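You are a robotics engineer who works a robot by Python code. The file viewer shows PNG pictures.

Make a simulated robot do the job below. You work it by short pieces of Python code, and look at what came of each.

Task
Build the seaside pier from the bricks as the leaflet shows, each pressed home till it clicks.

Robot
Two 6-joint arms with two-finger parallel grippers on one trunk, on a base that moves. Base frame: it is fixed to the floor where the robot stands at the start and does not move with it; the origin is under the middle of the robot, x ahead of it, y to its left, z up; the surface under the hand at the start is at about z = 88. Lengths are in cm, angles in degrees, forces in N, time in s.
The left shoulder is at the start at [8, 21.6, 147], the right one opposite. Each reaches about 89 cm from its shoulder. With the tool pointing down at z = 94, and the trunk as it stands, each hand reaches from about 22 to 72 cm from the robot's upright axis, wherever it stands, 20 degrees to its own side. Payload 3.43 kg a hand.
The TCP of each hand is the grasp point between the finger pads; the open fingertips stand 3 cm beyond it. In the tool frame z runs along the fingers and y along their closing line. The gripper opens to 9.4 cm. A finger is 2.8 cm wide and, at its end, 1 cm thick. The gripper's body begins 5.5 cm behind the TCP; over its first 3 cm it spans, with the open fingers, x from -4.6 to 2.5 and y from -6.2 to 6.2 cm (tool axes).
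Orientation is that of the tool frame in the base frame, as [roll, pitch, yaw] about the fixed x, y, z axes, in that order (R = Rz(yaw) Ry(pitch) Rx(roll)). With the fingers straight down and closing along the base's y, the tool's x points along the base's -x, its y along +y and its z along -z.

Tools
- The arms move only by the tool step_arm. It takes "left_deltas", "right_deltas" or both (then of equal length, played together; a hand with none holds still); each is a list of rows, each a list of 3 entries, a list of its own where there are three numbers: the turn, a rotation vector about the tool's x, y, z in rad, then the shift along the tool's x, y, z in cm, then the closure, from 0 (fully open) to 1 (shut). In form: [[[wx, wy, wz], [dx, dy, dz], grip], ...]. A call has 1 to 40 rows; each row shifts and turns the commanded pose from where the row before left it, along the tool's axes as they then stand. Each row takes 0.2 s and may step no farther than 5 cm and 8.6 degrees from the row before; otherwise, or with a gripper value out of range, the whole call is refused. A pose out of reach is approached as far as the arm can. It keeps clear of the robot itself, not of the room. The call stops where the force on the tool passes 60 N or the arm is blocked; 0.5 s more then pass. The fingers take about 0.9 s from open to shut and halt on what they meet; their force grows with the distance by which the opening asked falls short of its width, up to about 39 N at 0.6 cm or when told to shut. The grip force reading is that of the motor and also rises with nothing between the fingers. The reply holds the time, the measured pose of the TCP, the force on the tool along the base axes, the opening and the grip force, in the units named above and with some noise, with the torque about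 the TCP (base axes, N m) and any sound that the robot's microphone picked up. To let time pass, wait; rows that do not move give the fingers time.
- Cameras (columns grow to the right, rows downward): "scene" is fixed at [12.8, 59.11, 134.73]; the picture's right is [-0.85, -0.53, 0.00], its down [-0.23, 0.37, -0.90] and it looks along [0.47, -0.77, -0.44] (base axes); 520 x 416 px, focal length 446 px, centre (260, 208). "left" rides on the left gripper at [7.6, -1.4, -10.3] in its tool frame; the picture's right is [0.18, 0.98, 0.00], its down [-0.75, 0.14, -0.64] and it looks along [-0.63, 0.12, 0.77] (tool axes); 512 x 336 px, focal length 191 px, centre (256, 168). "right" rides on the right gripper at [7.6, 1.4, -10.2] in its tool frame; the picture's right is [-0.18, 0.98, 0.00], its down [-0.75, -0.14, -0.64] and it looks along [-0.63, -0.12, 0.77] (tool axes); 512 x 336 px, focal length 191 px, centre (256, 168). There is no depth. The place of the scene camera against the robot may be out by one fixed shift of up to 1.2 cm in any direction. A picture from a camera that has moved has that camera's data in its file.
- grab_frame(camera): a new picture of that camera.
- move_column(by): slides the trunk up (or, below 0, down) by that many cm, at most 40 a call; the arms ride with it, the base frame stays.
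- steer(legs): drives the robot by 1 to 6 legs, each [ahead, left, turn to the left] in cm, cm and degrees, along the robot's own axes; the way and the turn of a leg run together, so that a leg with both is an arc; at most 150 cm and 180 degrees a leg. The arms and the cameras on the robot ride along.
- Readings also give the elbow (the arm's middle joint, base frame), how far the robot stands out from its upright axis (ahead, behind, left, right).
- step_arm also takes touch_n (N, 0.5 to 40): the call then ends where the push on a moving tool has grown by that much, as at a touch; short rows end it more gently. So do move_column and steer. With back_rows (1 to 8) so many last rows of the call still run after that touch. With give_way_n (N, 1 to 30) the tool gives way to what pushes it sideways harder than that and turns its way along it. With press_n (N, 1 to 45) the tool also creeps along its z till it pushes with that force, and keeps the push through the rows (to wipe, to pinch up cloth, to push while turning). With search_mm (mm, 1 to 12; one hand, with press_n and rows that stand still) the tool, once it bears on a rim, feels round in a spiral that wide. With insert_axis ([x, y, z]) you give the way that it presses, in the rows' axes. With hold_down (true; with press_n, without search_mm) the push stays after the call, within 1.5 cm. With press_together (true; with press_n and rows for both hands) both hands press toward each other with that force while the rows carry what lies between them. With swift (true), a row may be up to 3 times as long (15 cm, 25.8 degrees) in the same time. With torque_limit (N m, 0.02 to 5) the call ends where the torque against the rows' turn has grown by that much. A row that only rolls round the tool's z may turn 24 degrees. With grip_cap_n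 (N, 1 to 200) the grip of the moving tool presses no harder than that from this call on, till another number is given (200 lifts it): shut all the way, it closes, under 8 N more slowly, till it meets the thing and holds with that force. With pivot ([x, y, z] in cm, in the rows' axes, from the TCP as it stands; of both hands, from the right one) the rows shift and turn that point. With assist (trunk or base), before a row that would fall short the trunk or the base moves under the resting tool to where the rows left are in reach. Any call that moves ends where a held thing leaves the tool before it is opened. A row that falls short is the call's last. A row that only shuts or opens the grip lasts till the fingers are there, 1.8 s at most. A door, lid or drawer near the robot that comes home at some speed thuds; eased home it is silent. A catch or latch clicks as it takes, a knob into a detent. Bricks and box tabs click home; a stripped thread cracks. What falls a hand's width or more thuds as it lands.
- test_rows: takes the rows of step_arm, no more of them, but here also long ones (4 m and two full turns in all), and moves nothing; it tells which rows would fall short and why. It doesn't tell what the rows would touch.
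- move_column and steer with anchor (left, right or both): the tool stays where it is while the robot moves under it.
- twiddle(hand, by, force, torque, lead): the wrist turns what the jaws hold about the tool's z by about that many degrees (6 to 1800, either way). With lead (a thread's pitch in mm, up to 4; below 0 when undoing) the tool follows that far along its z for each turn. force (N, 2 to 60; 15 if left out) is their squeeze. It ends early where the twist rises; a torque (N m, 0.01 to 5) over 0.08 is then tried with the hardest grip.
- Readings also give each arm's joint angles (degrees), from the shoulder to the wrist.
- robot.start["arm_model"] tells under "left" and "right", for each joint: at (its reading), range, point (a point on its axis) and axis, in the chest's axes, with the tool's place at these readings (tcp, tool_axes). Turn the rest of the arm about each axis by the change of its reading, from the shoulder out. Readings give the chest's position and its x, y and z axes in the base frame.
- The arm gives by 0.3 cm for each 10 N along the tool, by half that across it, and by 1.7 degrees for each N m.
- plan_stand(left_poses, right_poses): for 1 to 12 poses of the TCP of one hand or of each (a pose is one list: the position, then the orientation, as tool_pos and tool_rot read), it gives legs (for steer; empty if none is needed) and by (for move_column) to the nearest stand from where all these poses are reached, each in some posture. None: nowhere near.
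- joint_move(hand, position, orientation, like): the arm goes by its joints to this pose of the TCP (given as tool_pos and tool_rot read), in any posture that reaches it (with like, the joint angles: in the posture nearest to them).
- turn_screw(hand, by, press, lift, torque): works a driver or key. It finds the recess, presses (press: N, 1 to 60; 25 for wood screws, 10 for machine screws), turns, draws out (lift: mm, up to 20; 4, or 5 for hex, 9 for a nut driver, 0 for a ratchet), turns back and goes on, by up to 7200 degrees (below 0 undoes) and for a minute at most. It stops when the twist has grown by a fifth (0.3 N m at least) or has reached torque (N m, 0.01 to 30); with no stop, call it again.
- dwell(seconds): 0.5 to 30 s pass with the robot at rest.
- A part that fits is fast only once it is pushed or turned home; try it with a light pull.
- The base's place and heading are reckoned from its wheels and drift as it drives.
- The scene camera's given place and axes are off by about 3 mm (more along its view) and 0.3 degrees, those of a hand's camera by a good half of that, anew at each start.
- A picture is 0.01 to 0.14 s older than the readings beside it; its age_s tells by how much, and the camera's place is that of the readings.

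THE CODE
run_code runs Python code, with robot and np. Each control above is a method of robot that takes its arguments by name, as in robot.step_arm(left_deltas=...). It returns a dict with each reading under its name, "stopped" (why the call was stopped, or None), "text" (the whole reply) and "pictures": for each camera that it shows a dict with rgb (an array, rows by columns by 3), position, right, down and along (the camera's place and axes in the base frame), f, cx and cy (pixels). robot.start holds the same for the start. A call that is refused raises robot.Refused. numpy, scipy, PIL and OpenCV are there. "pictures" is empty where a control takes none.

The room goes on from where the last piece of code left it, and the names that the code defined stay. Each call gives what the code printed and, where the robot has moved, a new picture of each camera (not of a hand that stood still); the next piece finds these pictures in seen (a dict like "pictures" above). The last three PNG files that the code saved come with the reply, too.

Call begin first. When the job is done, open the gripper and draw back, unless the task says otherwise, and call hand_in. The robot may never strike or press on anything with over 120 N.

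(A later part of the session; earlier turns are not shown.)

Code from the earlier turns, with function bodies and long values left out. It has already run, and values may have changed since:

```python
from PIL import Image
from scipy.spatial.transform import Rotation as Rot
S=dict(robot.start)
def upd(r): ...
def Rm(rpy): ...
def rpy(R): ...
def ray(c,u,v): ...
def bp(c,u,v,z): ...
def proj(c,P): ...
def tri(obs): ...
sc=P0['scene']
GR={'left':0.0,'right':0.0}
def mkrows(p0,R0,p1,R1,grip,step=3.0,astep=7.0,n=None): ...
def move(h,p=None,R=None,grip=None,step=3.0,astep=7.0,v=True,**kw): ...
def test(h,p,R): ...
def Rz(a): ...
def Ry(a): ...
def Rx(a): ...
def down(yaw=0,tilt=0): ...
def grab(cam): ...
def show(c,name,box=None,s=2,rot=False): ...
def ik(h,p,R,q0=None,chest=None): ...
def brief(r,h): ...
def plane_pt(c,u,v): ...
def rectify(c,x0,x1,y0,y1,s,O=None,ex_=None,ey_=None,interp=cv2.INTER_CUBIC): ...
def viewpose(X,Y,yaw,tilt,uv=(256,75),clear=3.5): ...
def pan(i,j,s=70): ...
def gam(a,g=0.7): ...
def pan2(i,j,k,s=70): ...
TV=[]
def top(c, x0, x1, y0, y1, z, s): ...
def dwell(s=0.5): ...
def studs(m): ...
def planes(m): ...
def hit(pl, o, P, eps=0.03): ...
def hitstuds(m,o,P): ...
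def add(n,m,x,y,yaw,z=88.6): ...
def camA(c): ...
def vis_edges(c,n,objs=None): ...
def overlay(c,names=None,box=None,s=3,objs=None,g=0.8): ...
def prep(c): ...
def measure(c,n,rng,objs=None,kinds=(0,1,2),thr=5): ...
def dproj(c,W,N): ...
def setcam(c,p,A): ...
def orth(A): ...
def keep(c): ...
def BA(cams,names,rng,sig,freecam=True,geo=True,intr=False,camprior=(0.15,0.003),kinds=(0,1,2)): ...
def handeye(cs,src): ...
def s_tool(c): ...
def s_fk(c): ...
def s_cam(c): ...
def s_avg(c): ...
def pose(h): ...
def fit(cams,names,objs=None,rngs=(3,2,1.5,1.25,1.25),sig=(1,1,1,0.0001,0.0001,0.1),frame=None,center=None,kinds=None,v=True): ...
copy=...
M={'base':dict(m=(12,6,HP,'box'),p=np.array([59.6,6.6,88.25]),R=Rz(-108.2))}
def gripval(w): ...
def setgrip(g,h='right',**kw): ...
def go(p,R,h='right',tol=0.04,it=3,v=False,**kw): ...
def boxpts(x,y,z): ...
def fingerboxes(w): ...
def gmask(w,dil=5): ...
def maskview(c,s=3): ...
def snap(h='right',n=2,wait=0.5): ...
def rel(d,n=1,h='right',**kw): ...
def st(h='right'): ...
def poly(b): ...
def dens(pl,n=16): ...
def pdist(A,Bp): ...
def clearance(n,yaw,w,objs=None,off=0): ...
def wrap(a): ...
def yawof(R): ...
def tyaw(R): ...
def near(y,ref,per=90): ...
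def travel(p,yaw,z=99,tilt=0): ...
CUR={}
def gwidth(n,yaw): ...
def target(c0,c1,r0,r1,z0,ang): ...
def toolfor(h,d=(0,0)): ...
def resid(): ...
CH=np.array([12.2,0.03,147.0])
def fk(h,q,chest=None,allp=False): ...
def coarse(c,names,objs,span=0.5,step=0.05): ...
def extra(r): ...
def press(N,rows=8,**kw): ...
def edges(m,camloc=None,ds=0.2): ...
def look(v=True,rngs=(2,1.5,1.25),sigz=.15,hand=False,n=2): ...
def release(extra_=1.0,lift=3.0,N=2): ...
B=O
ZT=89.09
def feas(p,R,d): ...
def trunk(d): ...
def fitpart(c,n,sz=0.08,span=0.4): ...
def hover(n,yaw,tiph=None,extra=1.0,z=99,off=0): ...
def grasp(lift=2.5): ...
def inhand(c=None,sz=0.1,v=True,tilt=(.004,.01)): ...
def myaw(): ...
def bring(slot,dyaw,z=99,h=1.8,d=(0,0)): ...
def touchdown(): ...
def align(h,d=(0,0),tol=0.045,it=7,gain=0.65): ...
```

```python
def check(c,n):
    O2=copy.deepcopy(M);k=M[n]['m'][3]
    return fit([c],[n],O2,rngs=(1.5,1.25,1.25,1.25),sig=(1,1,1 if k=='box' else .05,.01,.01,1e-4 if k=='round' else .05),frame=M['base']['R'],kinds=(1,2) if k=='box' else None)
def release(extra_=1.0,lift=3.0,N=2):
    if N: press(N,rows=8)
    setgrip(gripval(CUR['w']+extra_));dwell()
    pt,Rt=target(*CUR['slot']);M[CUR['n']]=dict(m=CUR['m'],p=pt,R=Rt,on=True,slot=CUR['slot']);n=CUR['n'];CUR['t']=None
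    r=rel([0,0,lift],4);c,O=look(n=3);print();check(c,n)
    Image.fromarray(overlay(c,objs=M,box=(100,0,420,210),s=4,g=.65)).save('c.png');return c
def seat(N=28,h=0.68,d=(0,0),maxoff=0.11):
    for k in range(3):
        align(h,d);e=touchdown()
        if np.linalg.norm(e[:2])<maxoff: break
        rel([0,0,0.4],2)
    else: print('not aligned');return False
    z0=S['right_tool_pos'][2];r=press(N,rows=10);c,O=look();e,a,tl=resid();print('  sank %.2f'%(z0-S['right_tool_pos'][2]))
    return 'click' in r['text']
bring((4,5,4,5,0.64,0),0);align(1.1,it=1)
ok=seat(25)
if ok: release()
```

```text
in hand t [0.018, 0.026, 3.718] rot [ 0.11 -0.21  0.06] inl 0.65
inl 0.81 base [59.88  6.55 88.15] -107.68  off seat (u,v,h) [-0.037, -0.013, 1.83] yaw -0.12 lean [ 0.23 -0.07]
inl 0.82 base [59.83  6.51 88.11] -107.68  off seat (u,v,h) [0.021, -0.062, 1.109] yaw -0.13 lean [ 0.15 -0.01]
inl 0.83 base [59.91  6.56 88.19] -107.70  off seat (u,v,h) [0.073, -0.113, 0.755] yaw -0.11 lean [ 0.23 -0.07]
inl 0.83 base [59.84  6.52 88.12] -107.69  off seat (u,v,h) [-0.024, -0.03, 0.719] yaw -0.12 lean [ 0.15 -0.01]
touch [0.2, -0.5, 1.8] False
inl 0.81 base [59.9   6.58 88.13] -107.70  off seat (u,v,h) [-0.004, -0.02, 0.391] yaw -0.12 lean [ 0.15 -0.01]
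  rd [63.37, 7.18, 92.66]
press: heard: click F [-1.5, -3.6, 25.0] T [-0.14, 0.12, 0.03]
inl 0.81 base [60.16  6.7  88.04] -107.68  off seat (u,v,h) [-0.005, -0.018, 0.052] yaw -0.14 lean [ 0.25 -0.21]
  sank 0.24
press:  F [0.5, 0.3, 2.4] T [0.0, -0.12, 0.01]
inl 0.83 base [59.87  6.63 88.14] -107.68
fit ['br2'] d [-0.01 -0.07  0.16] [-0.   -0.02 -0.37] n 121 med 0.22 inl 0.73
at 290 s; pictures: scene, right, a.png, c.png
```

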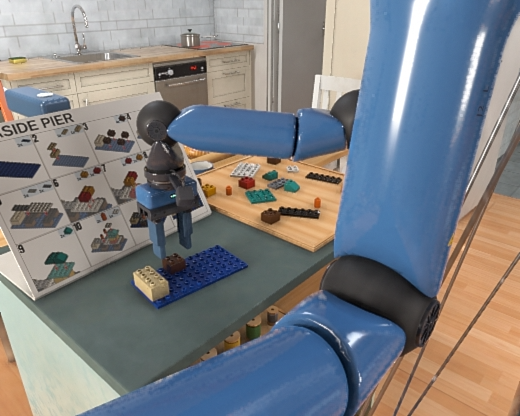

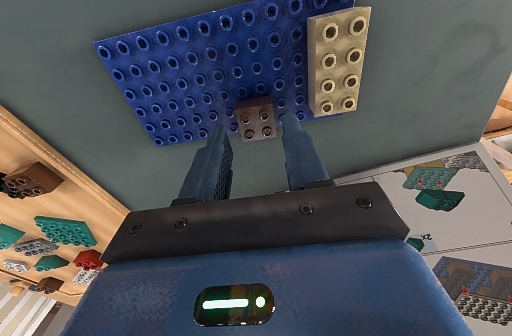

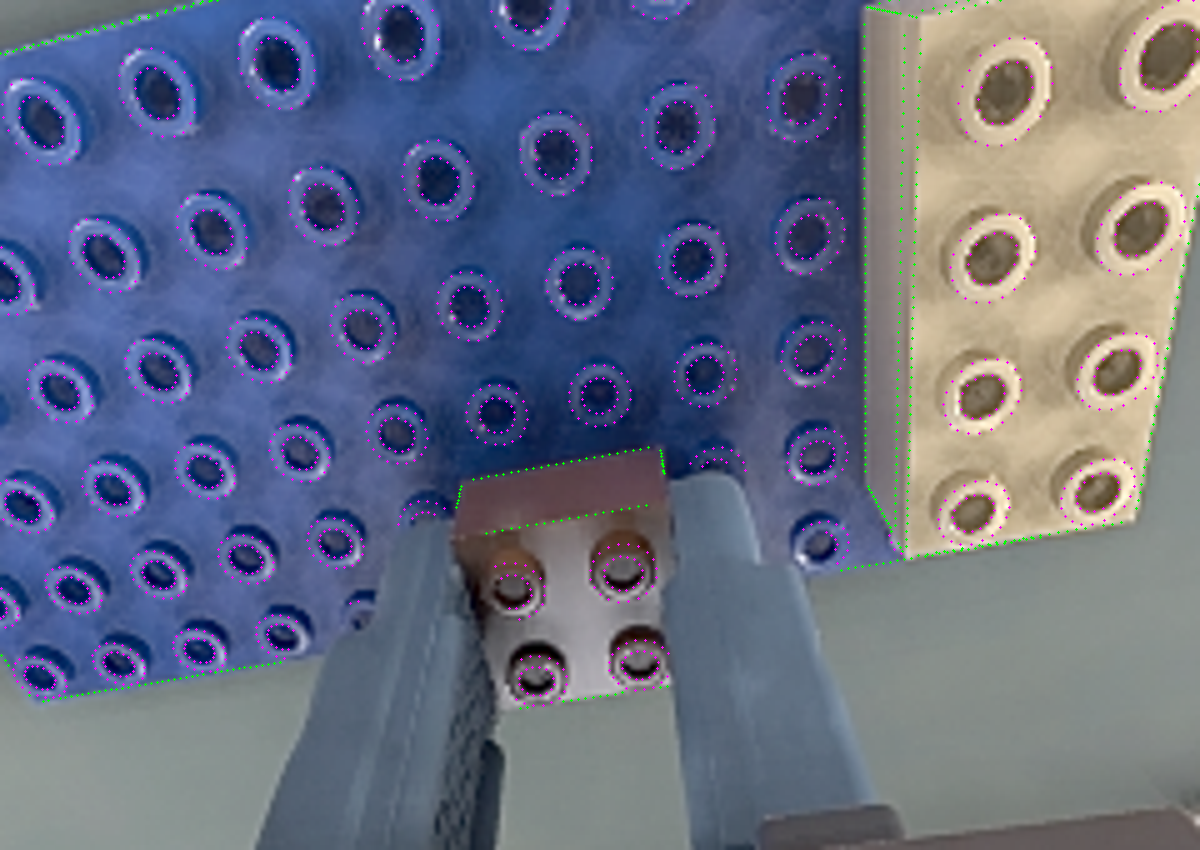

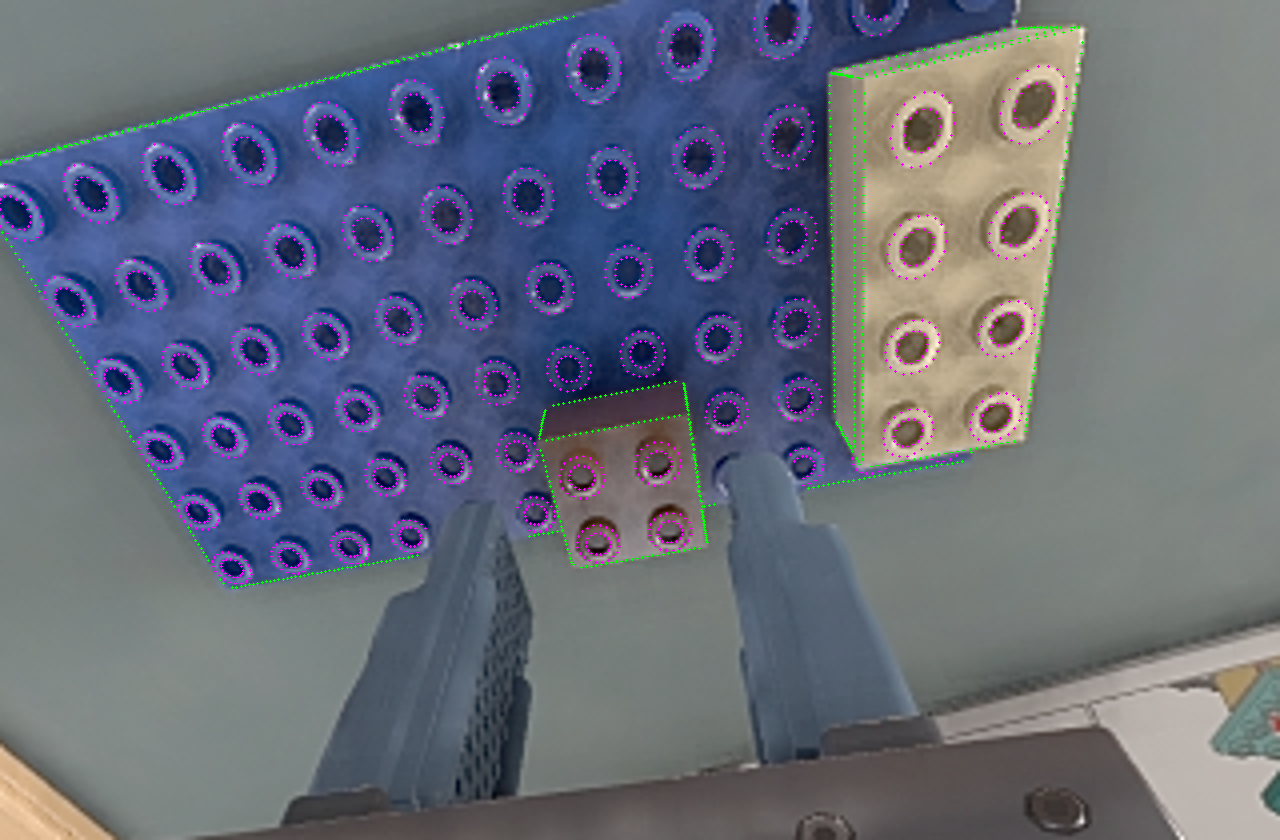

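```python
c=hover('br1',79);grasp()
assert CUR['q']>.55 and 2.9<S['right_width']<3.2
bring((9,10,4,5,0.64,0),0);align(1.1,it=1)
ok=seat(25)
if ok: release()
```

```text
br1 [ 57.66 -18.48  89.11] yaw -11.6 inl 0.82
 tool yaw 78.4 w 3.2 clear (1.71, 'rim')
br1 [ 57.65 -18.51  89.11] yaw -11.7 inl 0.88
grasp err [ 0.11 -0.05 -0.01] [ 0.19 -0.01 -0.1 ] [0.0, 0.0, 0.3]
t0 [-0.01  0.    3.69] w 3.08 38.9 F [0.3, -0.2, -0.9] 
in hand t [0.001, 0.027, 3.673] rot [  0.01  -0.02 -90.53] inl 0.78
in hand t [-0.015, 0.015, 3.701] rot [ -0.05  -0.01 -90.08] inl 0.66
inl 0.84 base [59.84  6.68 88.16] -107.61  off seat (u,v,h) [-0.094, 0.19, 1.659] yaw 0.31 lean [-0.16 -0.12]
inl 0.83 base [59.81  6.57 88.11] -107.70  off seat (u,v,h) [-0.047, 0.152, 1.157] yaw 0.31 lean [-0.23 -0.05]
inl 0.83 base [59.8   6.61 88.11] -107.71  off seat (u,v,h) [0.092, -0.038, 0.669] yaw -0.18 lean [-0.23 -0.05]
inl 0.83 base [59.79  6.61 88.11] -107.72  off seat (u,v,h) [0.089, -0.036, 0.669] yaw -0.17 lean [-0.23 -0.05]
inl 0.84 base [59.8   6.6  88.07] -107.70  off seat (u,v,h) [0.0, 0.035, 0.646] yaw -0.19 lean [-0.23 -0.05]
touch [-0.3, -0.5, 0.6] False
inl 0.82 base [59.82  6.6  88.09] -107.65  off seat (u,v,h) [-0.001, 0.016, 0.347] yaw -0.14 lean [-0.23 -0.05]
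  rd [61.04, -0.43, 92.66]
press: heard: click F [-1.6, -4.0, 25.8] T [-0.07, 0.2, 0.03]
inl 0.82 base [60.05  6.62 87.97] -107.66  off seat (u,v,h) [-0.003, 0.01, 0.041] yaw -0.12 lean [-0.16 -0.12]
  sank 0.23
press:  F [-1.1, -0.1, 2.4] T [0.01, -0.06, 0.03]
inl 0.84 base [59.9   6.61 88.15] -107.75
fit ['br1'] d [-0.01 -0.02  0.04] [ 0.02 -0.03 -0.33] n 134 med 0.17 inl 0.83
at 325 s; pictures: scene, right, b.png, a.png, c.png
```

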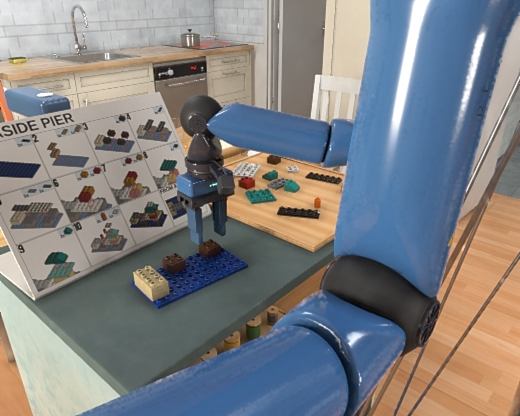

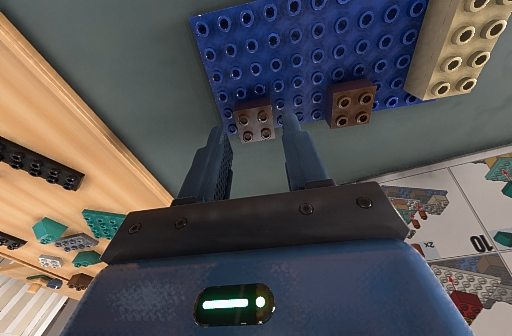

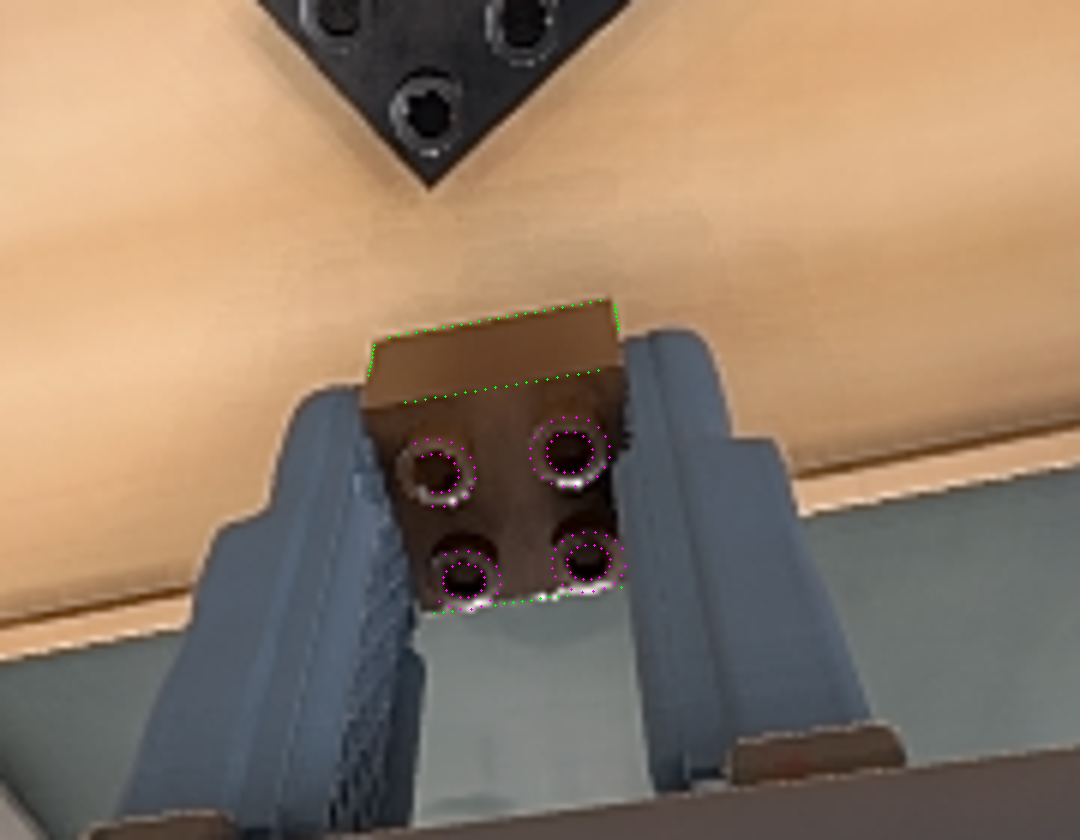

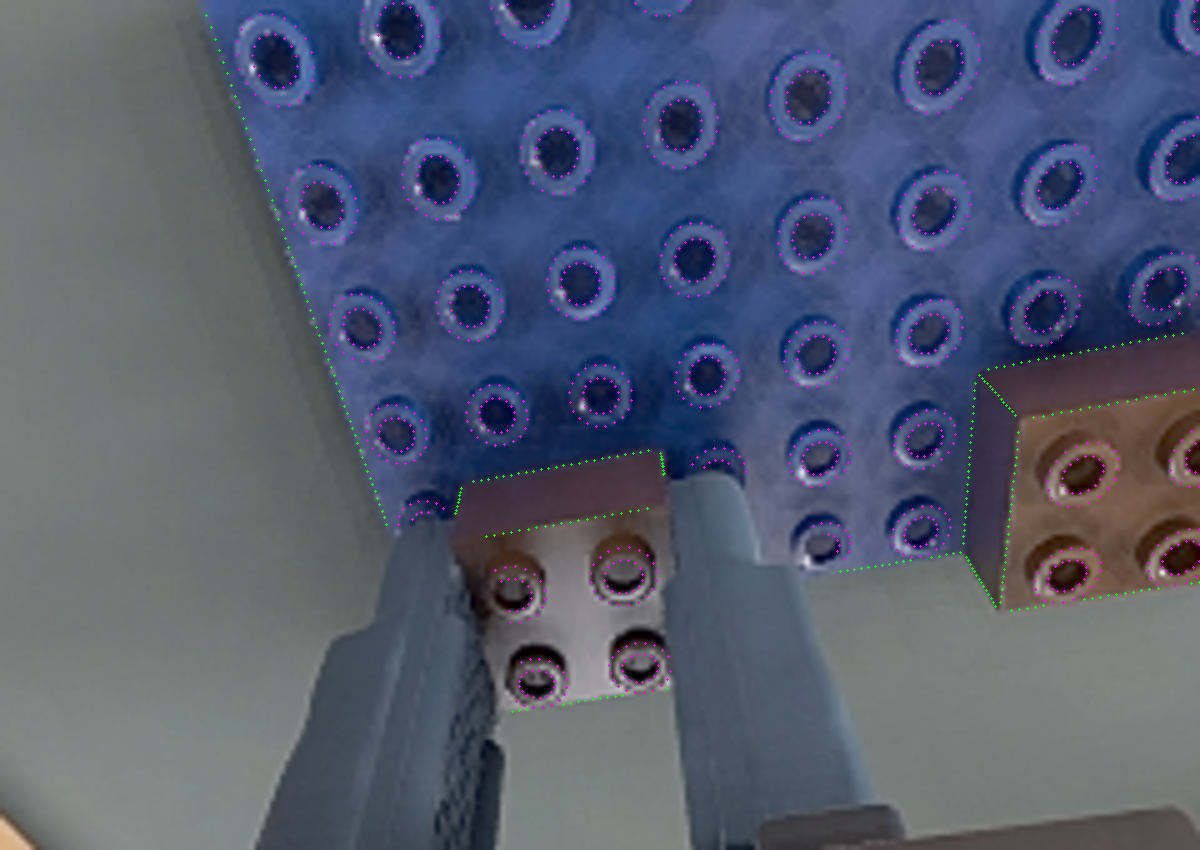

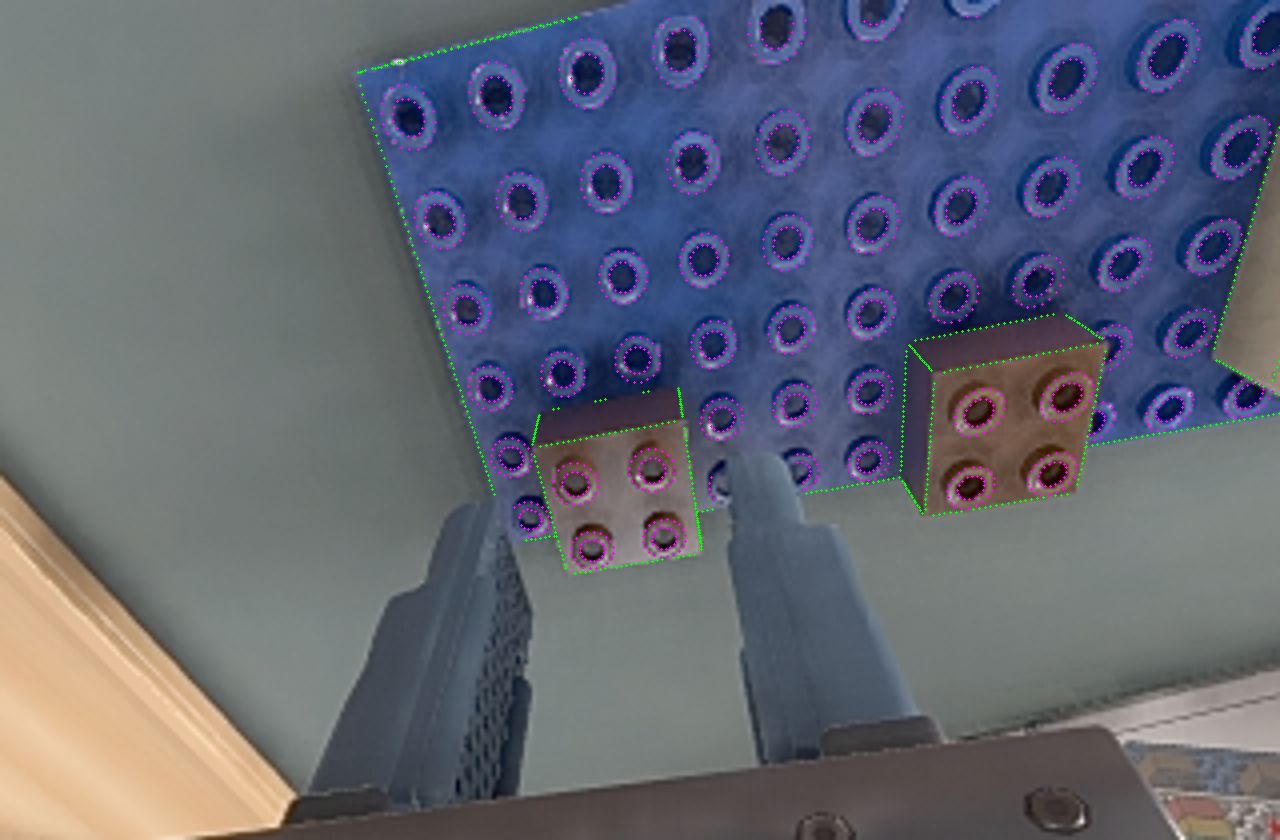

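```python
print('chair post',tri([(TV[4],296/3,452/3),(sc,378,166)]),tri([(TV[4],333/3,520/3),(sc,385,163)]))
travel([60,-24,99],-2)
travel([76,-44,98],-2,z=98);trunk(13)
c=hover('br3',-2,z=97.5);grasp()
```

```text
chair post [ 44.32 -58.98  91.12] [ 45.61 -61.71  90.93]
trunk [-67.1, 16.9]  [ 76.1  -43.97  98.11]
br3 [ 75.82 -51.44  89.08] yaw -2.4 inl 0.74
 tool yaw -2.4 w 3.2 clear (1.48, 'rim')
br3 [ 75.84 -51.48  89.06] yaw -2.6 inl 0.80
grasp err [-0.04  0.05  0.06] [-0.18  0.07 -0.26] [0.2, 0.1, -0.2]
t0 [-0.05  0.    3.76] w 3.06 39.4 F [0.5, -0.8, 0.1] 
in hand t [-0.094, 0.013, 3.76] rot [ 0.19 -0.11 -0.21] inl 0.72
at 345 s; pictures: scene, right, left, a.png, b.png
```

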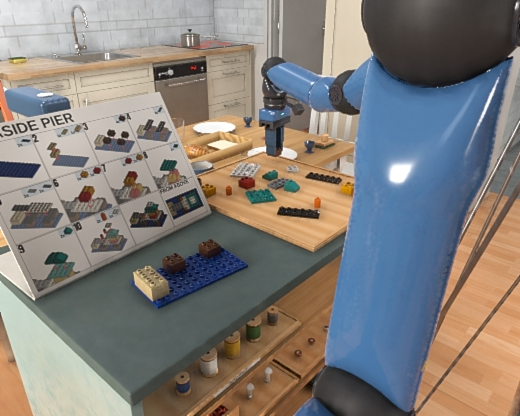

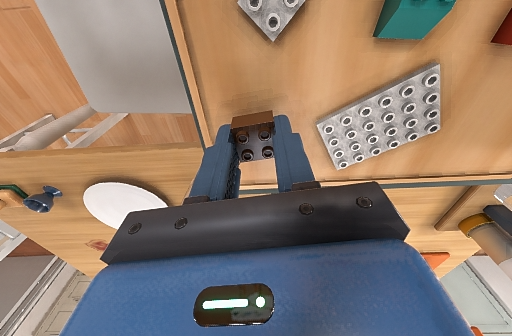

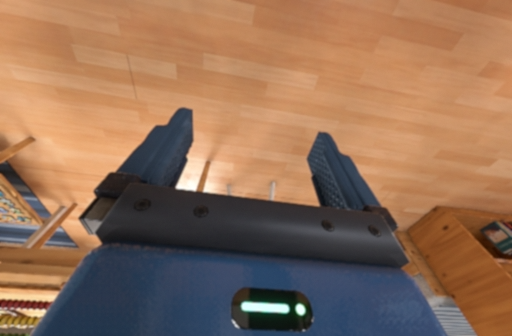

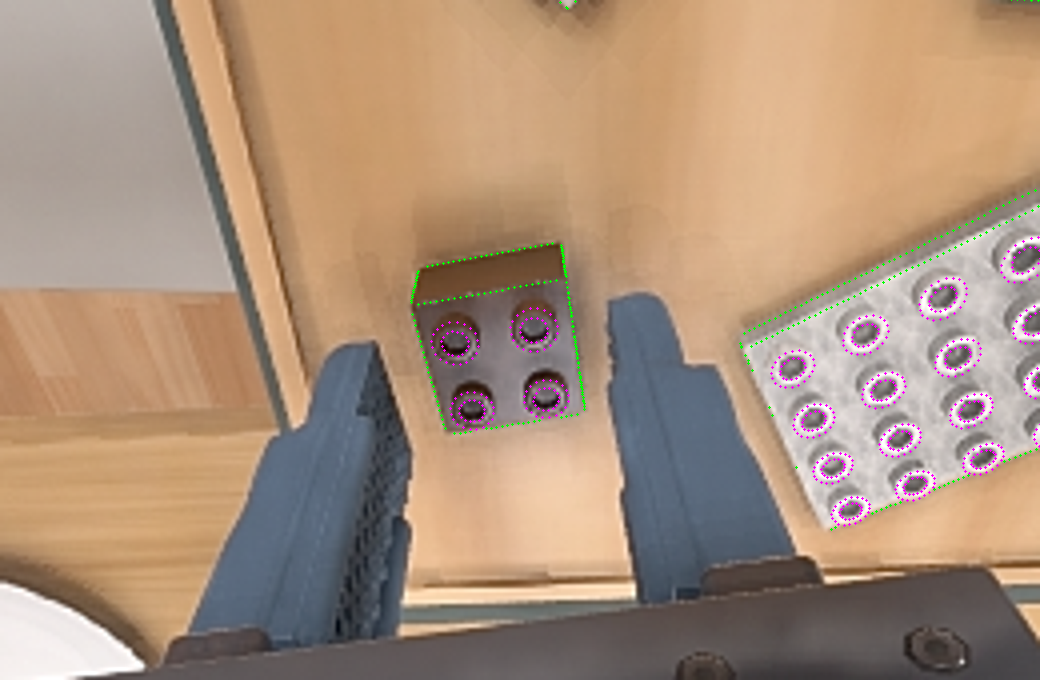

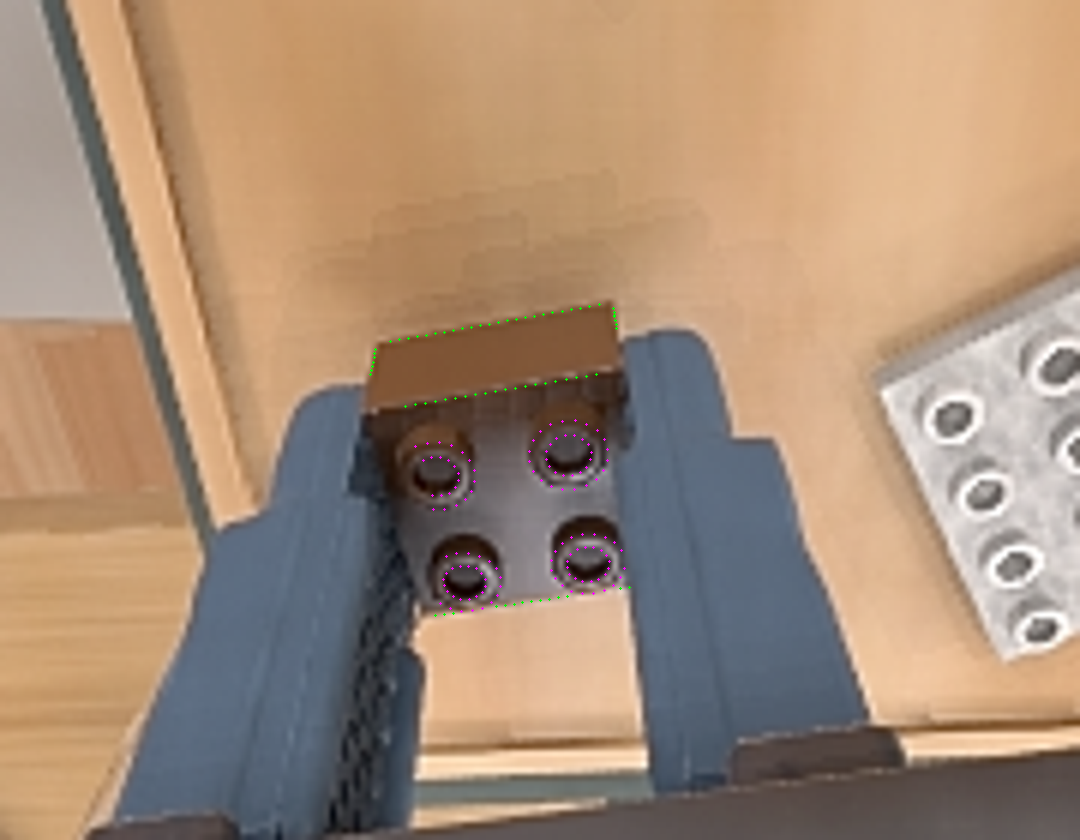

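```python
travel([76,-44,98],-2,z=97.5);trunk(0)
bring((4,5,0,1,0.64,0),0);align(1.1,it=1)
ok=seat(25)
if ok: release()
```

```text
trunk [-80.1, 3.9]  [ 76.01 -43.97  97.84]
in hand t [-0.091, 0.018, 3.743] rot [ 0.2  -0.16  0.06] inl 0.69
inl 0.84 base [59.84  6.63 88.11] -107.70  off seat (u,v,h) [-0.072, 0.166, 1.981] yaw 0.26 lean [ 0.09 -0.34]
inl 0.83 base [59.85  6.62 88.13] -107.70  off seat (u,v,h) [-0.027, 0.117, 1.099] yaw 0.26 lean [ 0.09 -0.34]
inl 0.84 base [59.79  6.57 88.09] -107.65  off seat (u,v,h) [-0.053, 0.134, 0.692] yaw 0.22 lean [ 0.01 -0.29]
inl 0.84 base [59.77  6.6  88.1 ] -107.66  off seat (u,v,h) [0.021, -0.065, 0.656] yaw 0.22 lean [ 0.01 -0.29]
inl 0.85 base [59.85  6.62 88.11] -107.70  off seat (u,v,h) [0.032, -0.013, 0.615] yaw 0.26 lean [ 0.09 -0.34]
touch [-0.1, -0.1, 0.5] False
inl 0.84 base [59.81  6.52 88.12] -107.64  off seat (u,v,h) [0.015, 0.033, 0.301] yaw 0.11 lean [ 0.09 -0.34]
  rd [57.2, 9.05, 92.71]
press: heard: click F [-3.5, -4.9, 24.9] T [-0.1, 0.2, 0.0]
inl 0.86 base [59.97  6.65 87.97] -107.60  off seat (u,v,h) [0.002, 0.037, -0.023] yaw 0.07 lean [ 0.   -0.29]
  sank 0.23
press:  F [-1.0, -0.3, 0.0] T [0.01, -0.06, 0.0]
inl 0.81 base [59.73  6.58 88.1 ] -107.57
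fit ['br3'] d [-0.   -0.04  0.08] [ 0.04 -0.    0.01] n 134 med 0.19 inl 0.84
at 374 s; pictures: scene, right, left, a.png, c.png
```

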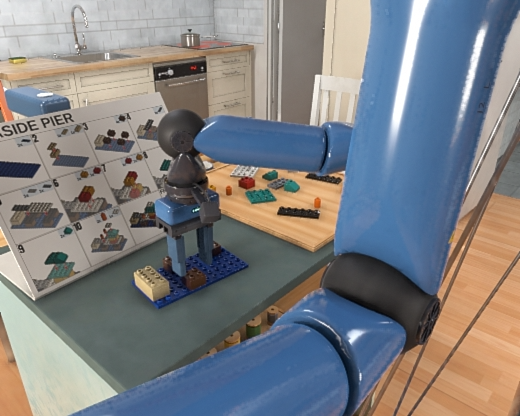

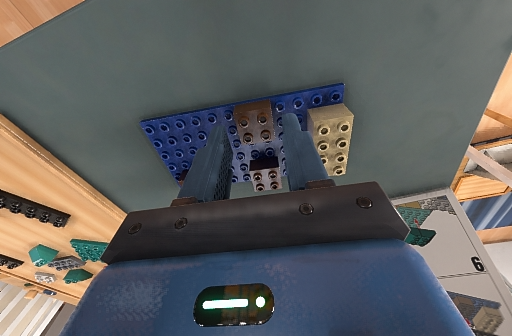

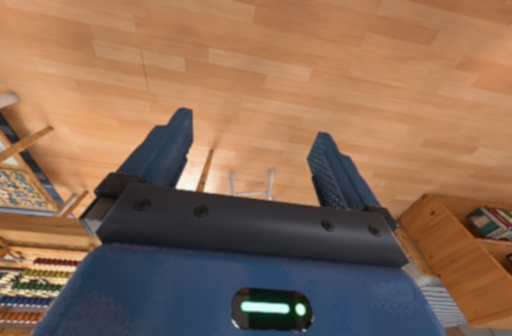

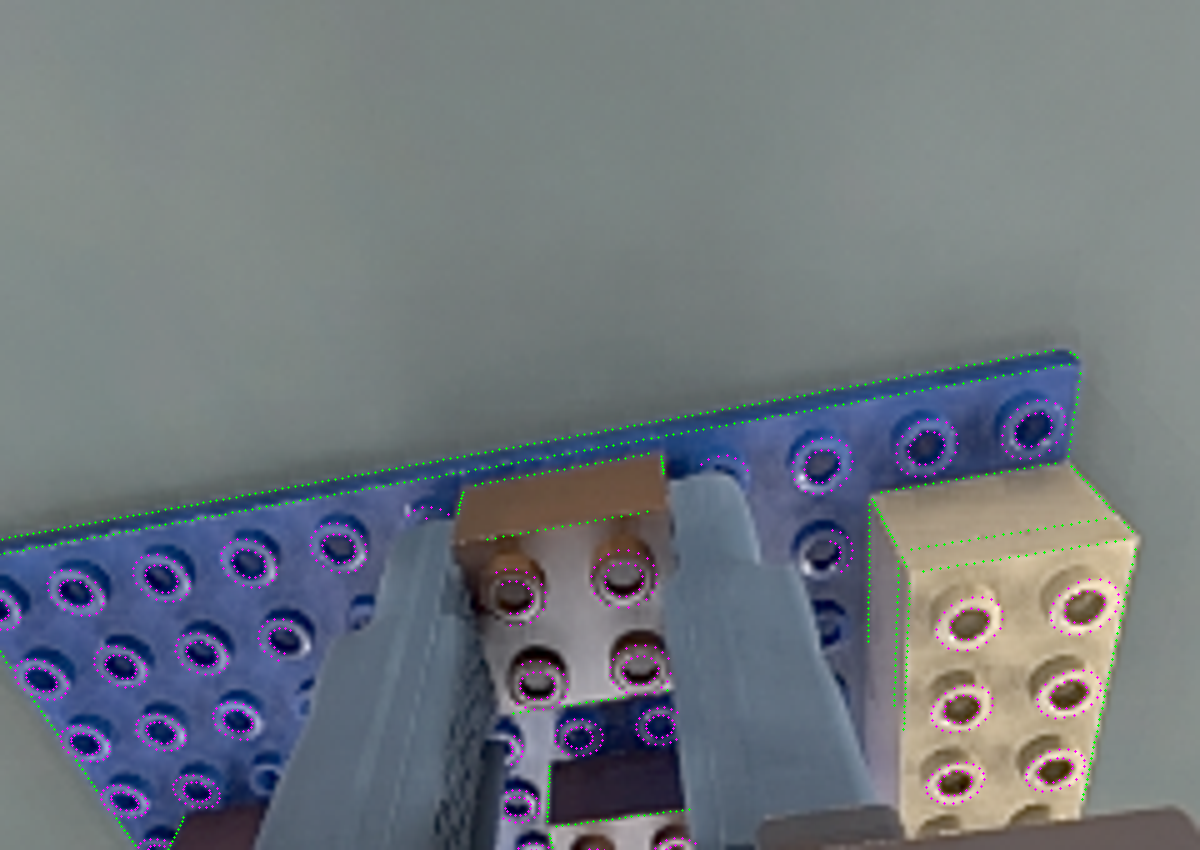

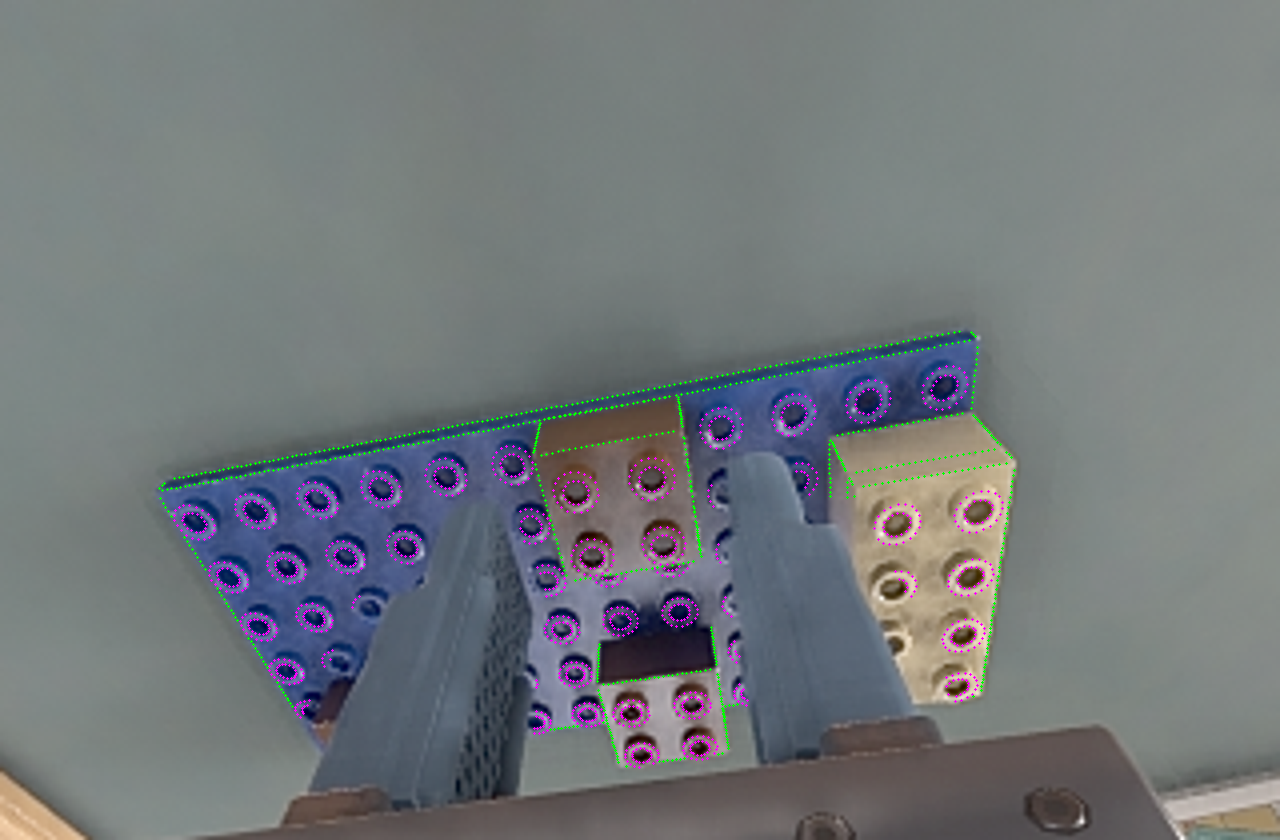

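```python
from scipy.spatial import cKDTree
LBk=np.array([90.6,-17.7,88.1]);LB0=np.array([71.3,-15.15,88.1]);LT0=np.array([87.5,-17.5,114.4]);LD=np.array([.147,.989,0])
sp=[]
for a in np.linspace(0,1,60):
    for b_ in np.linspace(0,1,40): sp.append((LB0*(1-b_)+LBk*b_)*(1-a)+LT0*a)
    for t in np.arange(0,44,.5): sp.append(LB0*(1-a)+LT0*a+t*LD);sp.append(LBk*(1-a)+LT0*a+t*LD)
LEAF=np.array(sp)
def boxd(P,lo,hi): return np.linalg.norm(np.maximum(np.maximum(np.array(lo)-P,P-np.array(hi)),0),axis=1).min()
def capd(P,a,b,r):
    t=np.clip((P-a)@(b-a)/((b-a)@(b-a)),0,1);return np.linalg.norm(P-a-t[:,None]*(b-a),axis=1).min()-r
def handclear(p,R,P=LEAF,d=None,w=4.2):
    Q=(P-p)@R;o=dict(fing=boxd(Q,(-1.5,-w/2-1.7,-5.5),(1.5,w/2+1.7,3)),body=boxd(Q,(-4.6,-5.2,-12.5),(2.6,5.2,-5.5)),cam=boxd(Q,(2,-1.5,-15),(10,4,-8)),wrist=capd(Q,np.array([0,0,-15.]),np.array([0,0,-20.6]),5.3))
    if d is not None:
        ok,q=feas(p,R,d);ps=fk('right',q,chest=CH-[0,0,d],allp=True)[2];o['arm']=capd(P,ps[3],ps[5],5.3);o['ok']=ok
    return {k:round(float(v),1) for k,v in o.items()}
def tiltpose(n,yaw,tilt,tiph=0.9,off=0):
    R=down(yaw,tilt);tip=np.r_[B[n]['p'][:2],ZT+tiph]+off*down(yaw)[:,0];return tip-3*R[:,2],R
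for n,yaws in(('br4',(40.5,130.5)),('ye2',(-6,84)),('or2',(0,90))):
  for yaw in yaws:
    for t in(0,12,22):
        p,R=tiltpose(n,yaw,t);print(n,yaw,t,handclear(p,R,d=13),handclear(p-3*R[:,2],R,d=13))
```

```text
br4 40.5 0 {'fing': 3.6, 'body': 0.3, 'cam': 6.0, 'wrist': 1.8, 'arm': 2.1, 'ok': 1.0} {'fing': 3.6, 'body': 0.3, 'cam': 6.0, 'wrist': 1.9, 'arm': 2.6, 'ok': 1.0}
br4 40.5 12 {'fing': 3.7, 'body': 1.7, 'cam': 7.7, 'wrist': 4.7, 'arm': 6.4, 'ok': 1.0} {'fing': 4.1, 'body': 2.2, 'cam': 8.4, 'wrist': 5.5, 'arm': 7.6, 'ok': 1.0}
br4 40.5 22 {'fing': 3.7, 'body': 2.9, 'cam': 9.0, 'wrist': 7.1, 'arm': 9.7, 'ok': 1.0} {'fing': 4.5, 'body': 3.8, 'cam': 10.1, 'wrist': 8.4, 'arm': 11.4, 'ok': 1.0}
br4 130.5 0 {'fing': 3.4, 'body': 0.2, 'cam': 7.4, 'wrist': 1.8, 'arm': 2.1, 'ok': 1.0} {'fing': 3.4, 'body': 0.2, 'cam': 7.4, 'wrist': 1.9, 'arm': 2.6, 'ok': 1.0}
br4 130.5 12 {'fing': 3.5, 'body': 1.5, 'cam': 8.9, 'wrist': 4.4, 'arm': 5.1, 'ok': 0.0} {'fing': 3.9, 'body': 1.9, 'cam': 9.3, 'wrist': 4.8, 'arm': 5.7, 'ok': 0.0}
br4 130.5 22 {'fing': 3.5, 'body': 2.6, 'cam': 10.1, 'wrist': 6.4, 'arm': 7.6, 'ok': 0.0} {'fing': 4.3, 'body': 3.4, 'cam': 11.0, 'wrist': 7.3, 'arm': 8.4, 'ok': 0.0}
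ye2 -6 0 {'fing': 2.4, 'body': 0.9, 'cam': 2.9, 'wrist': 1.9, 'arm': 3.7, 'ok': 1.0} {'fing': 2.4, 'body': 0.9, 'cam': 4.0, 'wrist': 2.8, 'arm': 4.9, 'ok': 1.0}
ye2 -6 12 {'fing': 2.5, 'body': 1.0, 'cam': 4.0, 'wrist': 3.8, 'arm': 6.9, 'ok': 1.0} {'fing': 2.5, 'body': 1.0, 'cam': 5.8, 'wrist': 5.4, 'arm': 8.7, 'ok': 1.0}
ye2 -6 22 {'fing': 2.5, 'body': 1.0, 'cam': 4.9, 'wrist': 5.5, 'arm': 9.3, 'ok': 1.0} {'fing': 2.5, 'body': 1.3, 'cam': 7.1, 'wrist': 7.5, 'arm': 11.5, 'ok': 1.0}
ye2 84 0 {'fing': 4.7, 'body': 1.5, 'cam': 8.2, 'wrist': 1.9, 'arm': 3.7, 'ok': 1.0} {'fing': 4.6, 'body': 1.4, 'cam': 8.2, 'wrist': 2.8, 'arm': 4.9, 'ok': 1.0}
ye2 84 12 {'fing': 4.8, 'body': 3.4, 'cam': 10.4, 'wrist': 5.2, 'arm': 7.3, 'ok': 1.0} {'fing': 5.4, 'body': 4.0, 'cam': 11.0, 'wrist': 6.3, 'arm': 8.7, 'ok': 1.0}
ye2 84 22 {'fing': 4.8, 'body': 5.0, 'cam': 12.2, 'wrist': 7.9, 'arm': 10.6, 'ok': 1.0} {'fing': 5.9, 'body': 6.1, 'cam': 13.3, 'wrist': 9.4, 'arm': 12.2, 'ok': 1.0}
or2 0 0 {'fing': 5.6, 'body': 3.8, 'cam': 8.1, 'wrist': 6.6, 'arm': 8.6, 'ok': 1.0} {'fing': 5.6, 'body': 3.8, 'cam': 9.3, 'wrist': 7.7, 'arm': 9.7, 'ok': 0.0}
or2 0 12 {'fing': 5.7, 'body': 4.1, 'cam': 9.5, 'wrist': 9.0, 'arm': 12.0, 'ok': 1.0} {'fing': 5.7, 'body': 5.1, 'cam': 11.2, 'wrist': 10.6, 'arm': 13.7, 'ok': 1.0}
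or2 0 22 {'fing': 5.7, 'body': 4.9, 'cam': 10.4, 'wrist': 10.8, 'arm': 14.5, 'ok': 1.0} {'fing': 5.8, 'body': 6.6, 'cam': 12.5, 'wrist': 12.7, 'arm': 16.6, 'ok': 1.0}
or2 90 0 {'fing': 7.6, 'body': 4.3, 'cam': 11.5, 'wrist': 6.6, 'arm': 8.6, 'ok': 1.0} {'fing': 7.6, 'body': 4.3, 'cam': 11.9, 'wrist': 7.7, 'arm': 9.7, 'ok': 0.0}
or2 90 12 {'fing': 7.7, 'body': 6.2, 'cam': 13.6, 'wrist': 9.5, 'arm': 11.8, 'ok': 1.0} {'fing': 8.3, 'body': 6.8, 'cam': 14.5, 'wrist': 10.7, 'arm': 13.1, 'ok': 0.0}
or2 90 22 {'fing': 7.7, 'body': 7.8, 'cam': 15.3, 'wrist': 11.9, 'arm': 14.7, 'ok': 1.0} {'fing': 8.8, 'body': 8.9, 'cam': 16.5, 'wrist': 13.4, 'arm': 16.3, 'ok': 0.0}
at 374 s; pictures: none, as the robot has not moved
```

```python
GR['right']=gripval(4.1)
travel([60,-24,99],0)
travel([78.5,-33,98],40.5,z=98);trunk(12)
p,R=tiltpose('br4',40.5,15,tiph=3.3,off=0.2)
move('right',[80.5,-30,p[2]+.5],R);print(handclear(p,R,d=12))
go(p,R,it=1,touch_n=4);c=snap(n=3);fitpart(c,'br4');fitpart(c,'ye2')
def brickpts(b):
    nx,ny,h,k=b['m'];pl=dens(poly(b),14);return np.concatenate([np.c_[pl,np.full(len(pl),b['p'][2]+z)] for z in np.linspace(0,h,6)])
def fingclear(p,R,w,P):
    Q=(P-p)@R;return round(float(min(boxd(Q,(-1.4,w/2,-5),(1.4,w/2+1.05,3)),boxd(Q,(-1.4,-w/2-1.05,-5),(1.4,-w/2,3)))),2)
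for off in(0,.2,.4): p,R=tiltpose('br4',near(yawof(B['br4']['R']),40),15,0.9,off);print(off,fingclear(p,R,4.1,brickpts(B['ye2'])),handclear(p,R))
Image.fromarray(overlay(c,box=(130,20,450,210),s=4)).save('a.png')
```

```text
trunk [-68.1, 15.9]  [ 78.5  -32.86  98.11]
right t 385.3 pos [80.57, -29.8, 95.78] rot [-180.0, 15.0, -139.7] F [-0.1, -0.1, 0.6] w 4.13 g 0.1  
{'fing': 3.8, 'body': 2.2, 'cam': 8.4, 'wrist': 5.8, 'arm': 8.1, 'ok': 1.0}
br4 [ 83.57 -24.3   89.07] yaw 40.2 inl 0.80
ye2 [ 78.48 -22.62  89.05] yaw -6.0 inl 0.92
0 0.24 {'fing': 3.8, 'body': 2.2, 'cam': 8.2, 'wrist': 5.6}
0.2 0.07 {'fing': 4.0, 'body': 2.4, 'cam': 8.4, 'wrist': 5.7}
0.4 0.02 {'fing': 4.1, 'body': 2.5, 'cam': 8.5, 'wrist': 5.9}
at 389 s; pictures: scene, right, left, a.png
```

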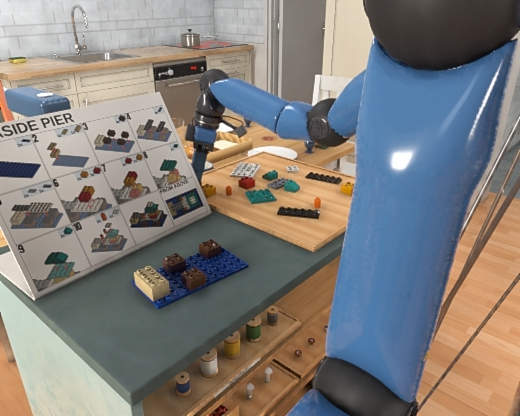

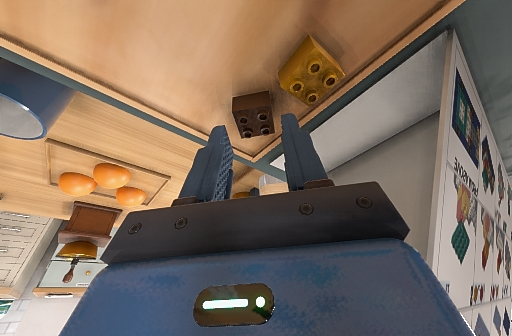

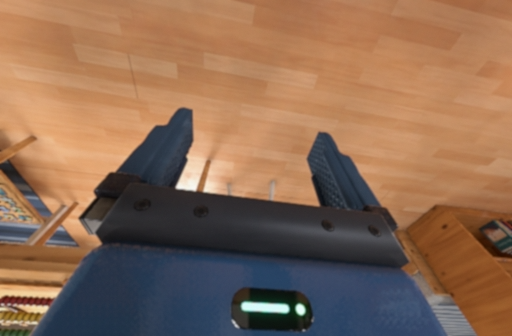

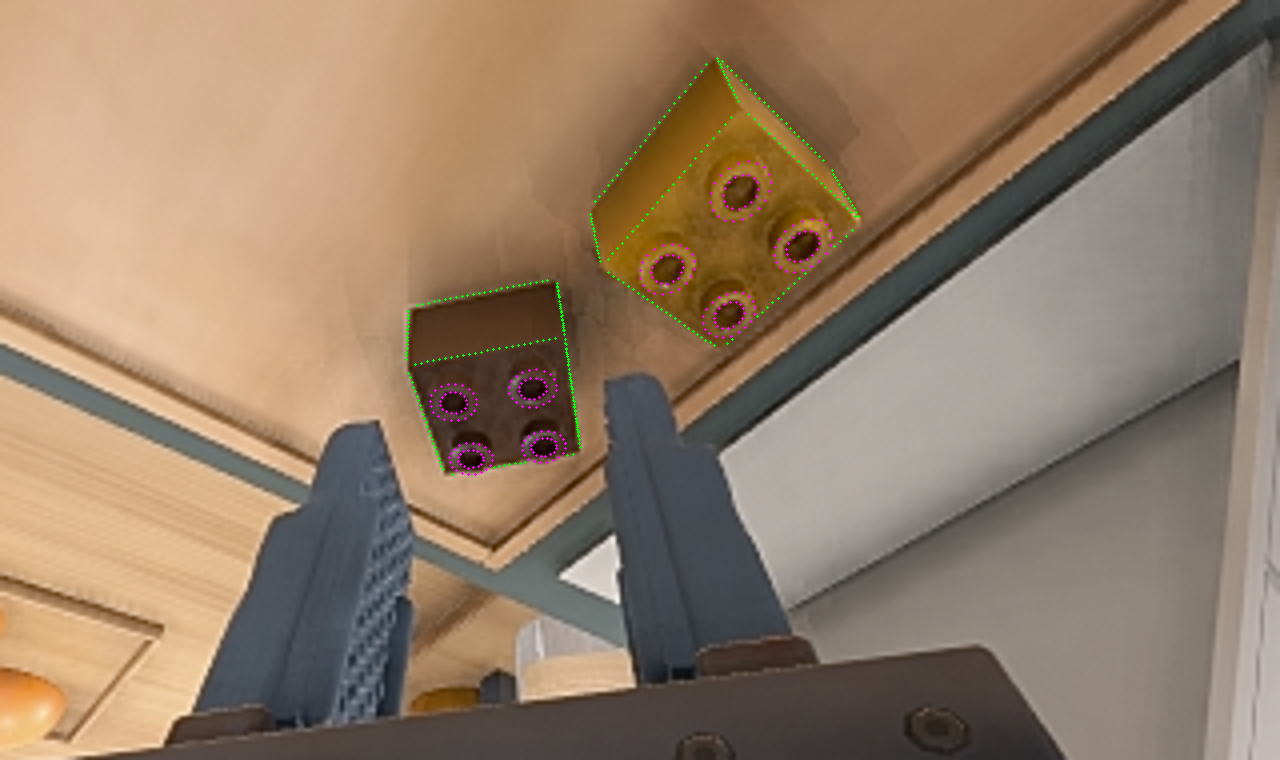

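```python
yw=near(yawof(B['br4']['R']),40)
p,R=tiltpose('br4',yw,15,0.9,-.35);print(fingclear(p,R,4.1,brickpts(B['ye2'])),handclear(p,R))
go(p+[0,0,2.2],R,it=1,touch_n=4);go(p,R,it=2,tol=.1,touch_n=4,step=1);st()
setgrip(1.0);dwell();st();p1,R1=pose('right')
go(p1+[0,0,.7],R1,it=1,touch_n=5)
dv=np.array([-2.3,-5.7,0]);go(p1+dv+[0,0,.7],R1,it=1,touch_n=5)
r=rel([0,0,-1.0],8,touch_n=2.5);print(r['stopped']);dwell();st();p2,_=pose('right')
setgrip(gripval(4.3));dwell();B['br4']['p'][:2]+=(p2-p1)[:2]
rel([0,0,3],3);c=hover('br4',40,z=96)
print(handclear(*pose('right'),d=12))
```

```text
0.46 {'fing': 3.6, 'body': 2.0, 'cam': 8.0, 'wrist': 5.3}
fk [83.179, -24.575, 92.969] rd [83.19, -24.42, 93.05] rot [ 179.92   15.04 -139.83] F [-0.3, 0.3, 0.5] T [0.01, 0.02, 0.02] w 4.13 0.1
fk [83.183, -24.576, 92.914] rd [83.21, -24.39, 93.07] rot [ 179.95   15.04 -139.74] F [-0.9, 0.5, -0.5] T [-0.02, -0.01, 0.0] w 3.06 38.6
stopped in row 8 (right hand): the force on the tool changed by as much as was asked; the commanded pose now lies on the row's line, as far along as the tool got
fk [80.739, -30.298, 93.119] rd [80.73, -30.2, 93.14] rot [ 179.94   15.02 -139.79] F [-0.5, 0.1, 0.4] T [-0.01, 0.01, 0.0] w 3.06 38.2
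br4 [ 81.1  -29.88  89.08] yaw 40.1 inl 0.74
 tool yaw 40.1 w 3.2 clear (2.25, 'ye2')
{'fing': 9.7, 'body': 6.4, 'cam': 12.2, 'wrist': 8.1, 'arm': 8.7, 'ok': 1.0}
at 407 s; pictures: scene, right, a.png
```

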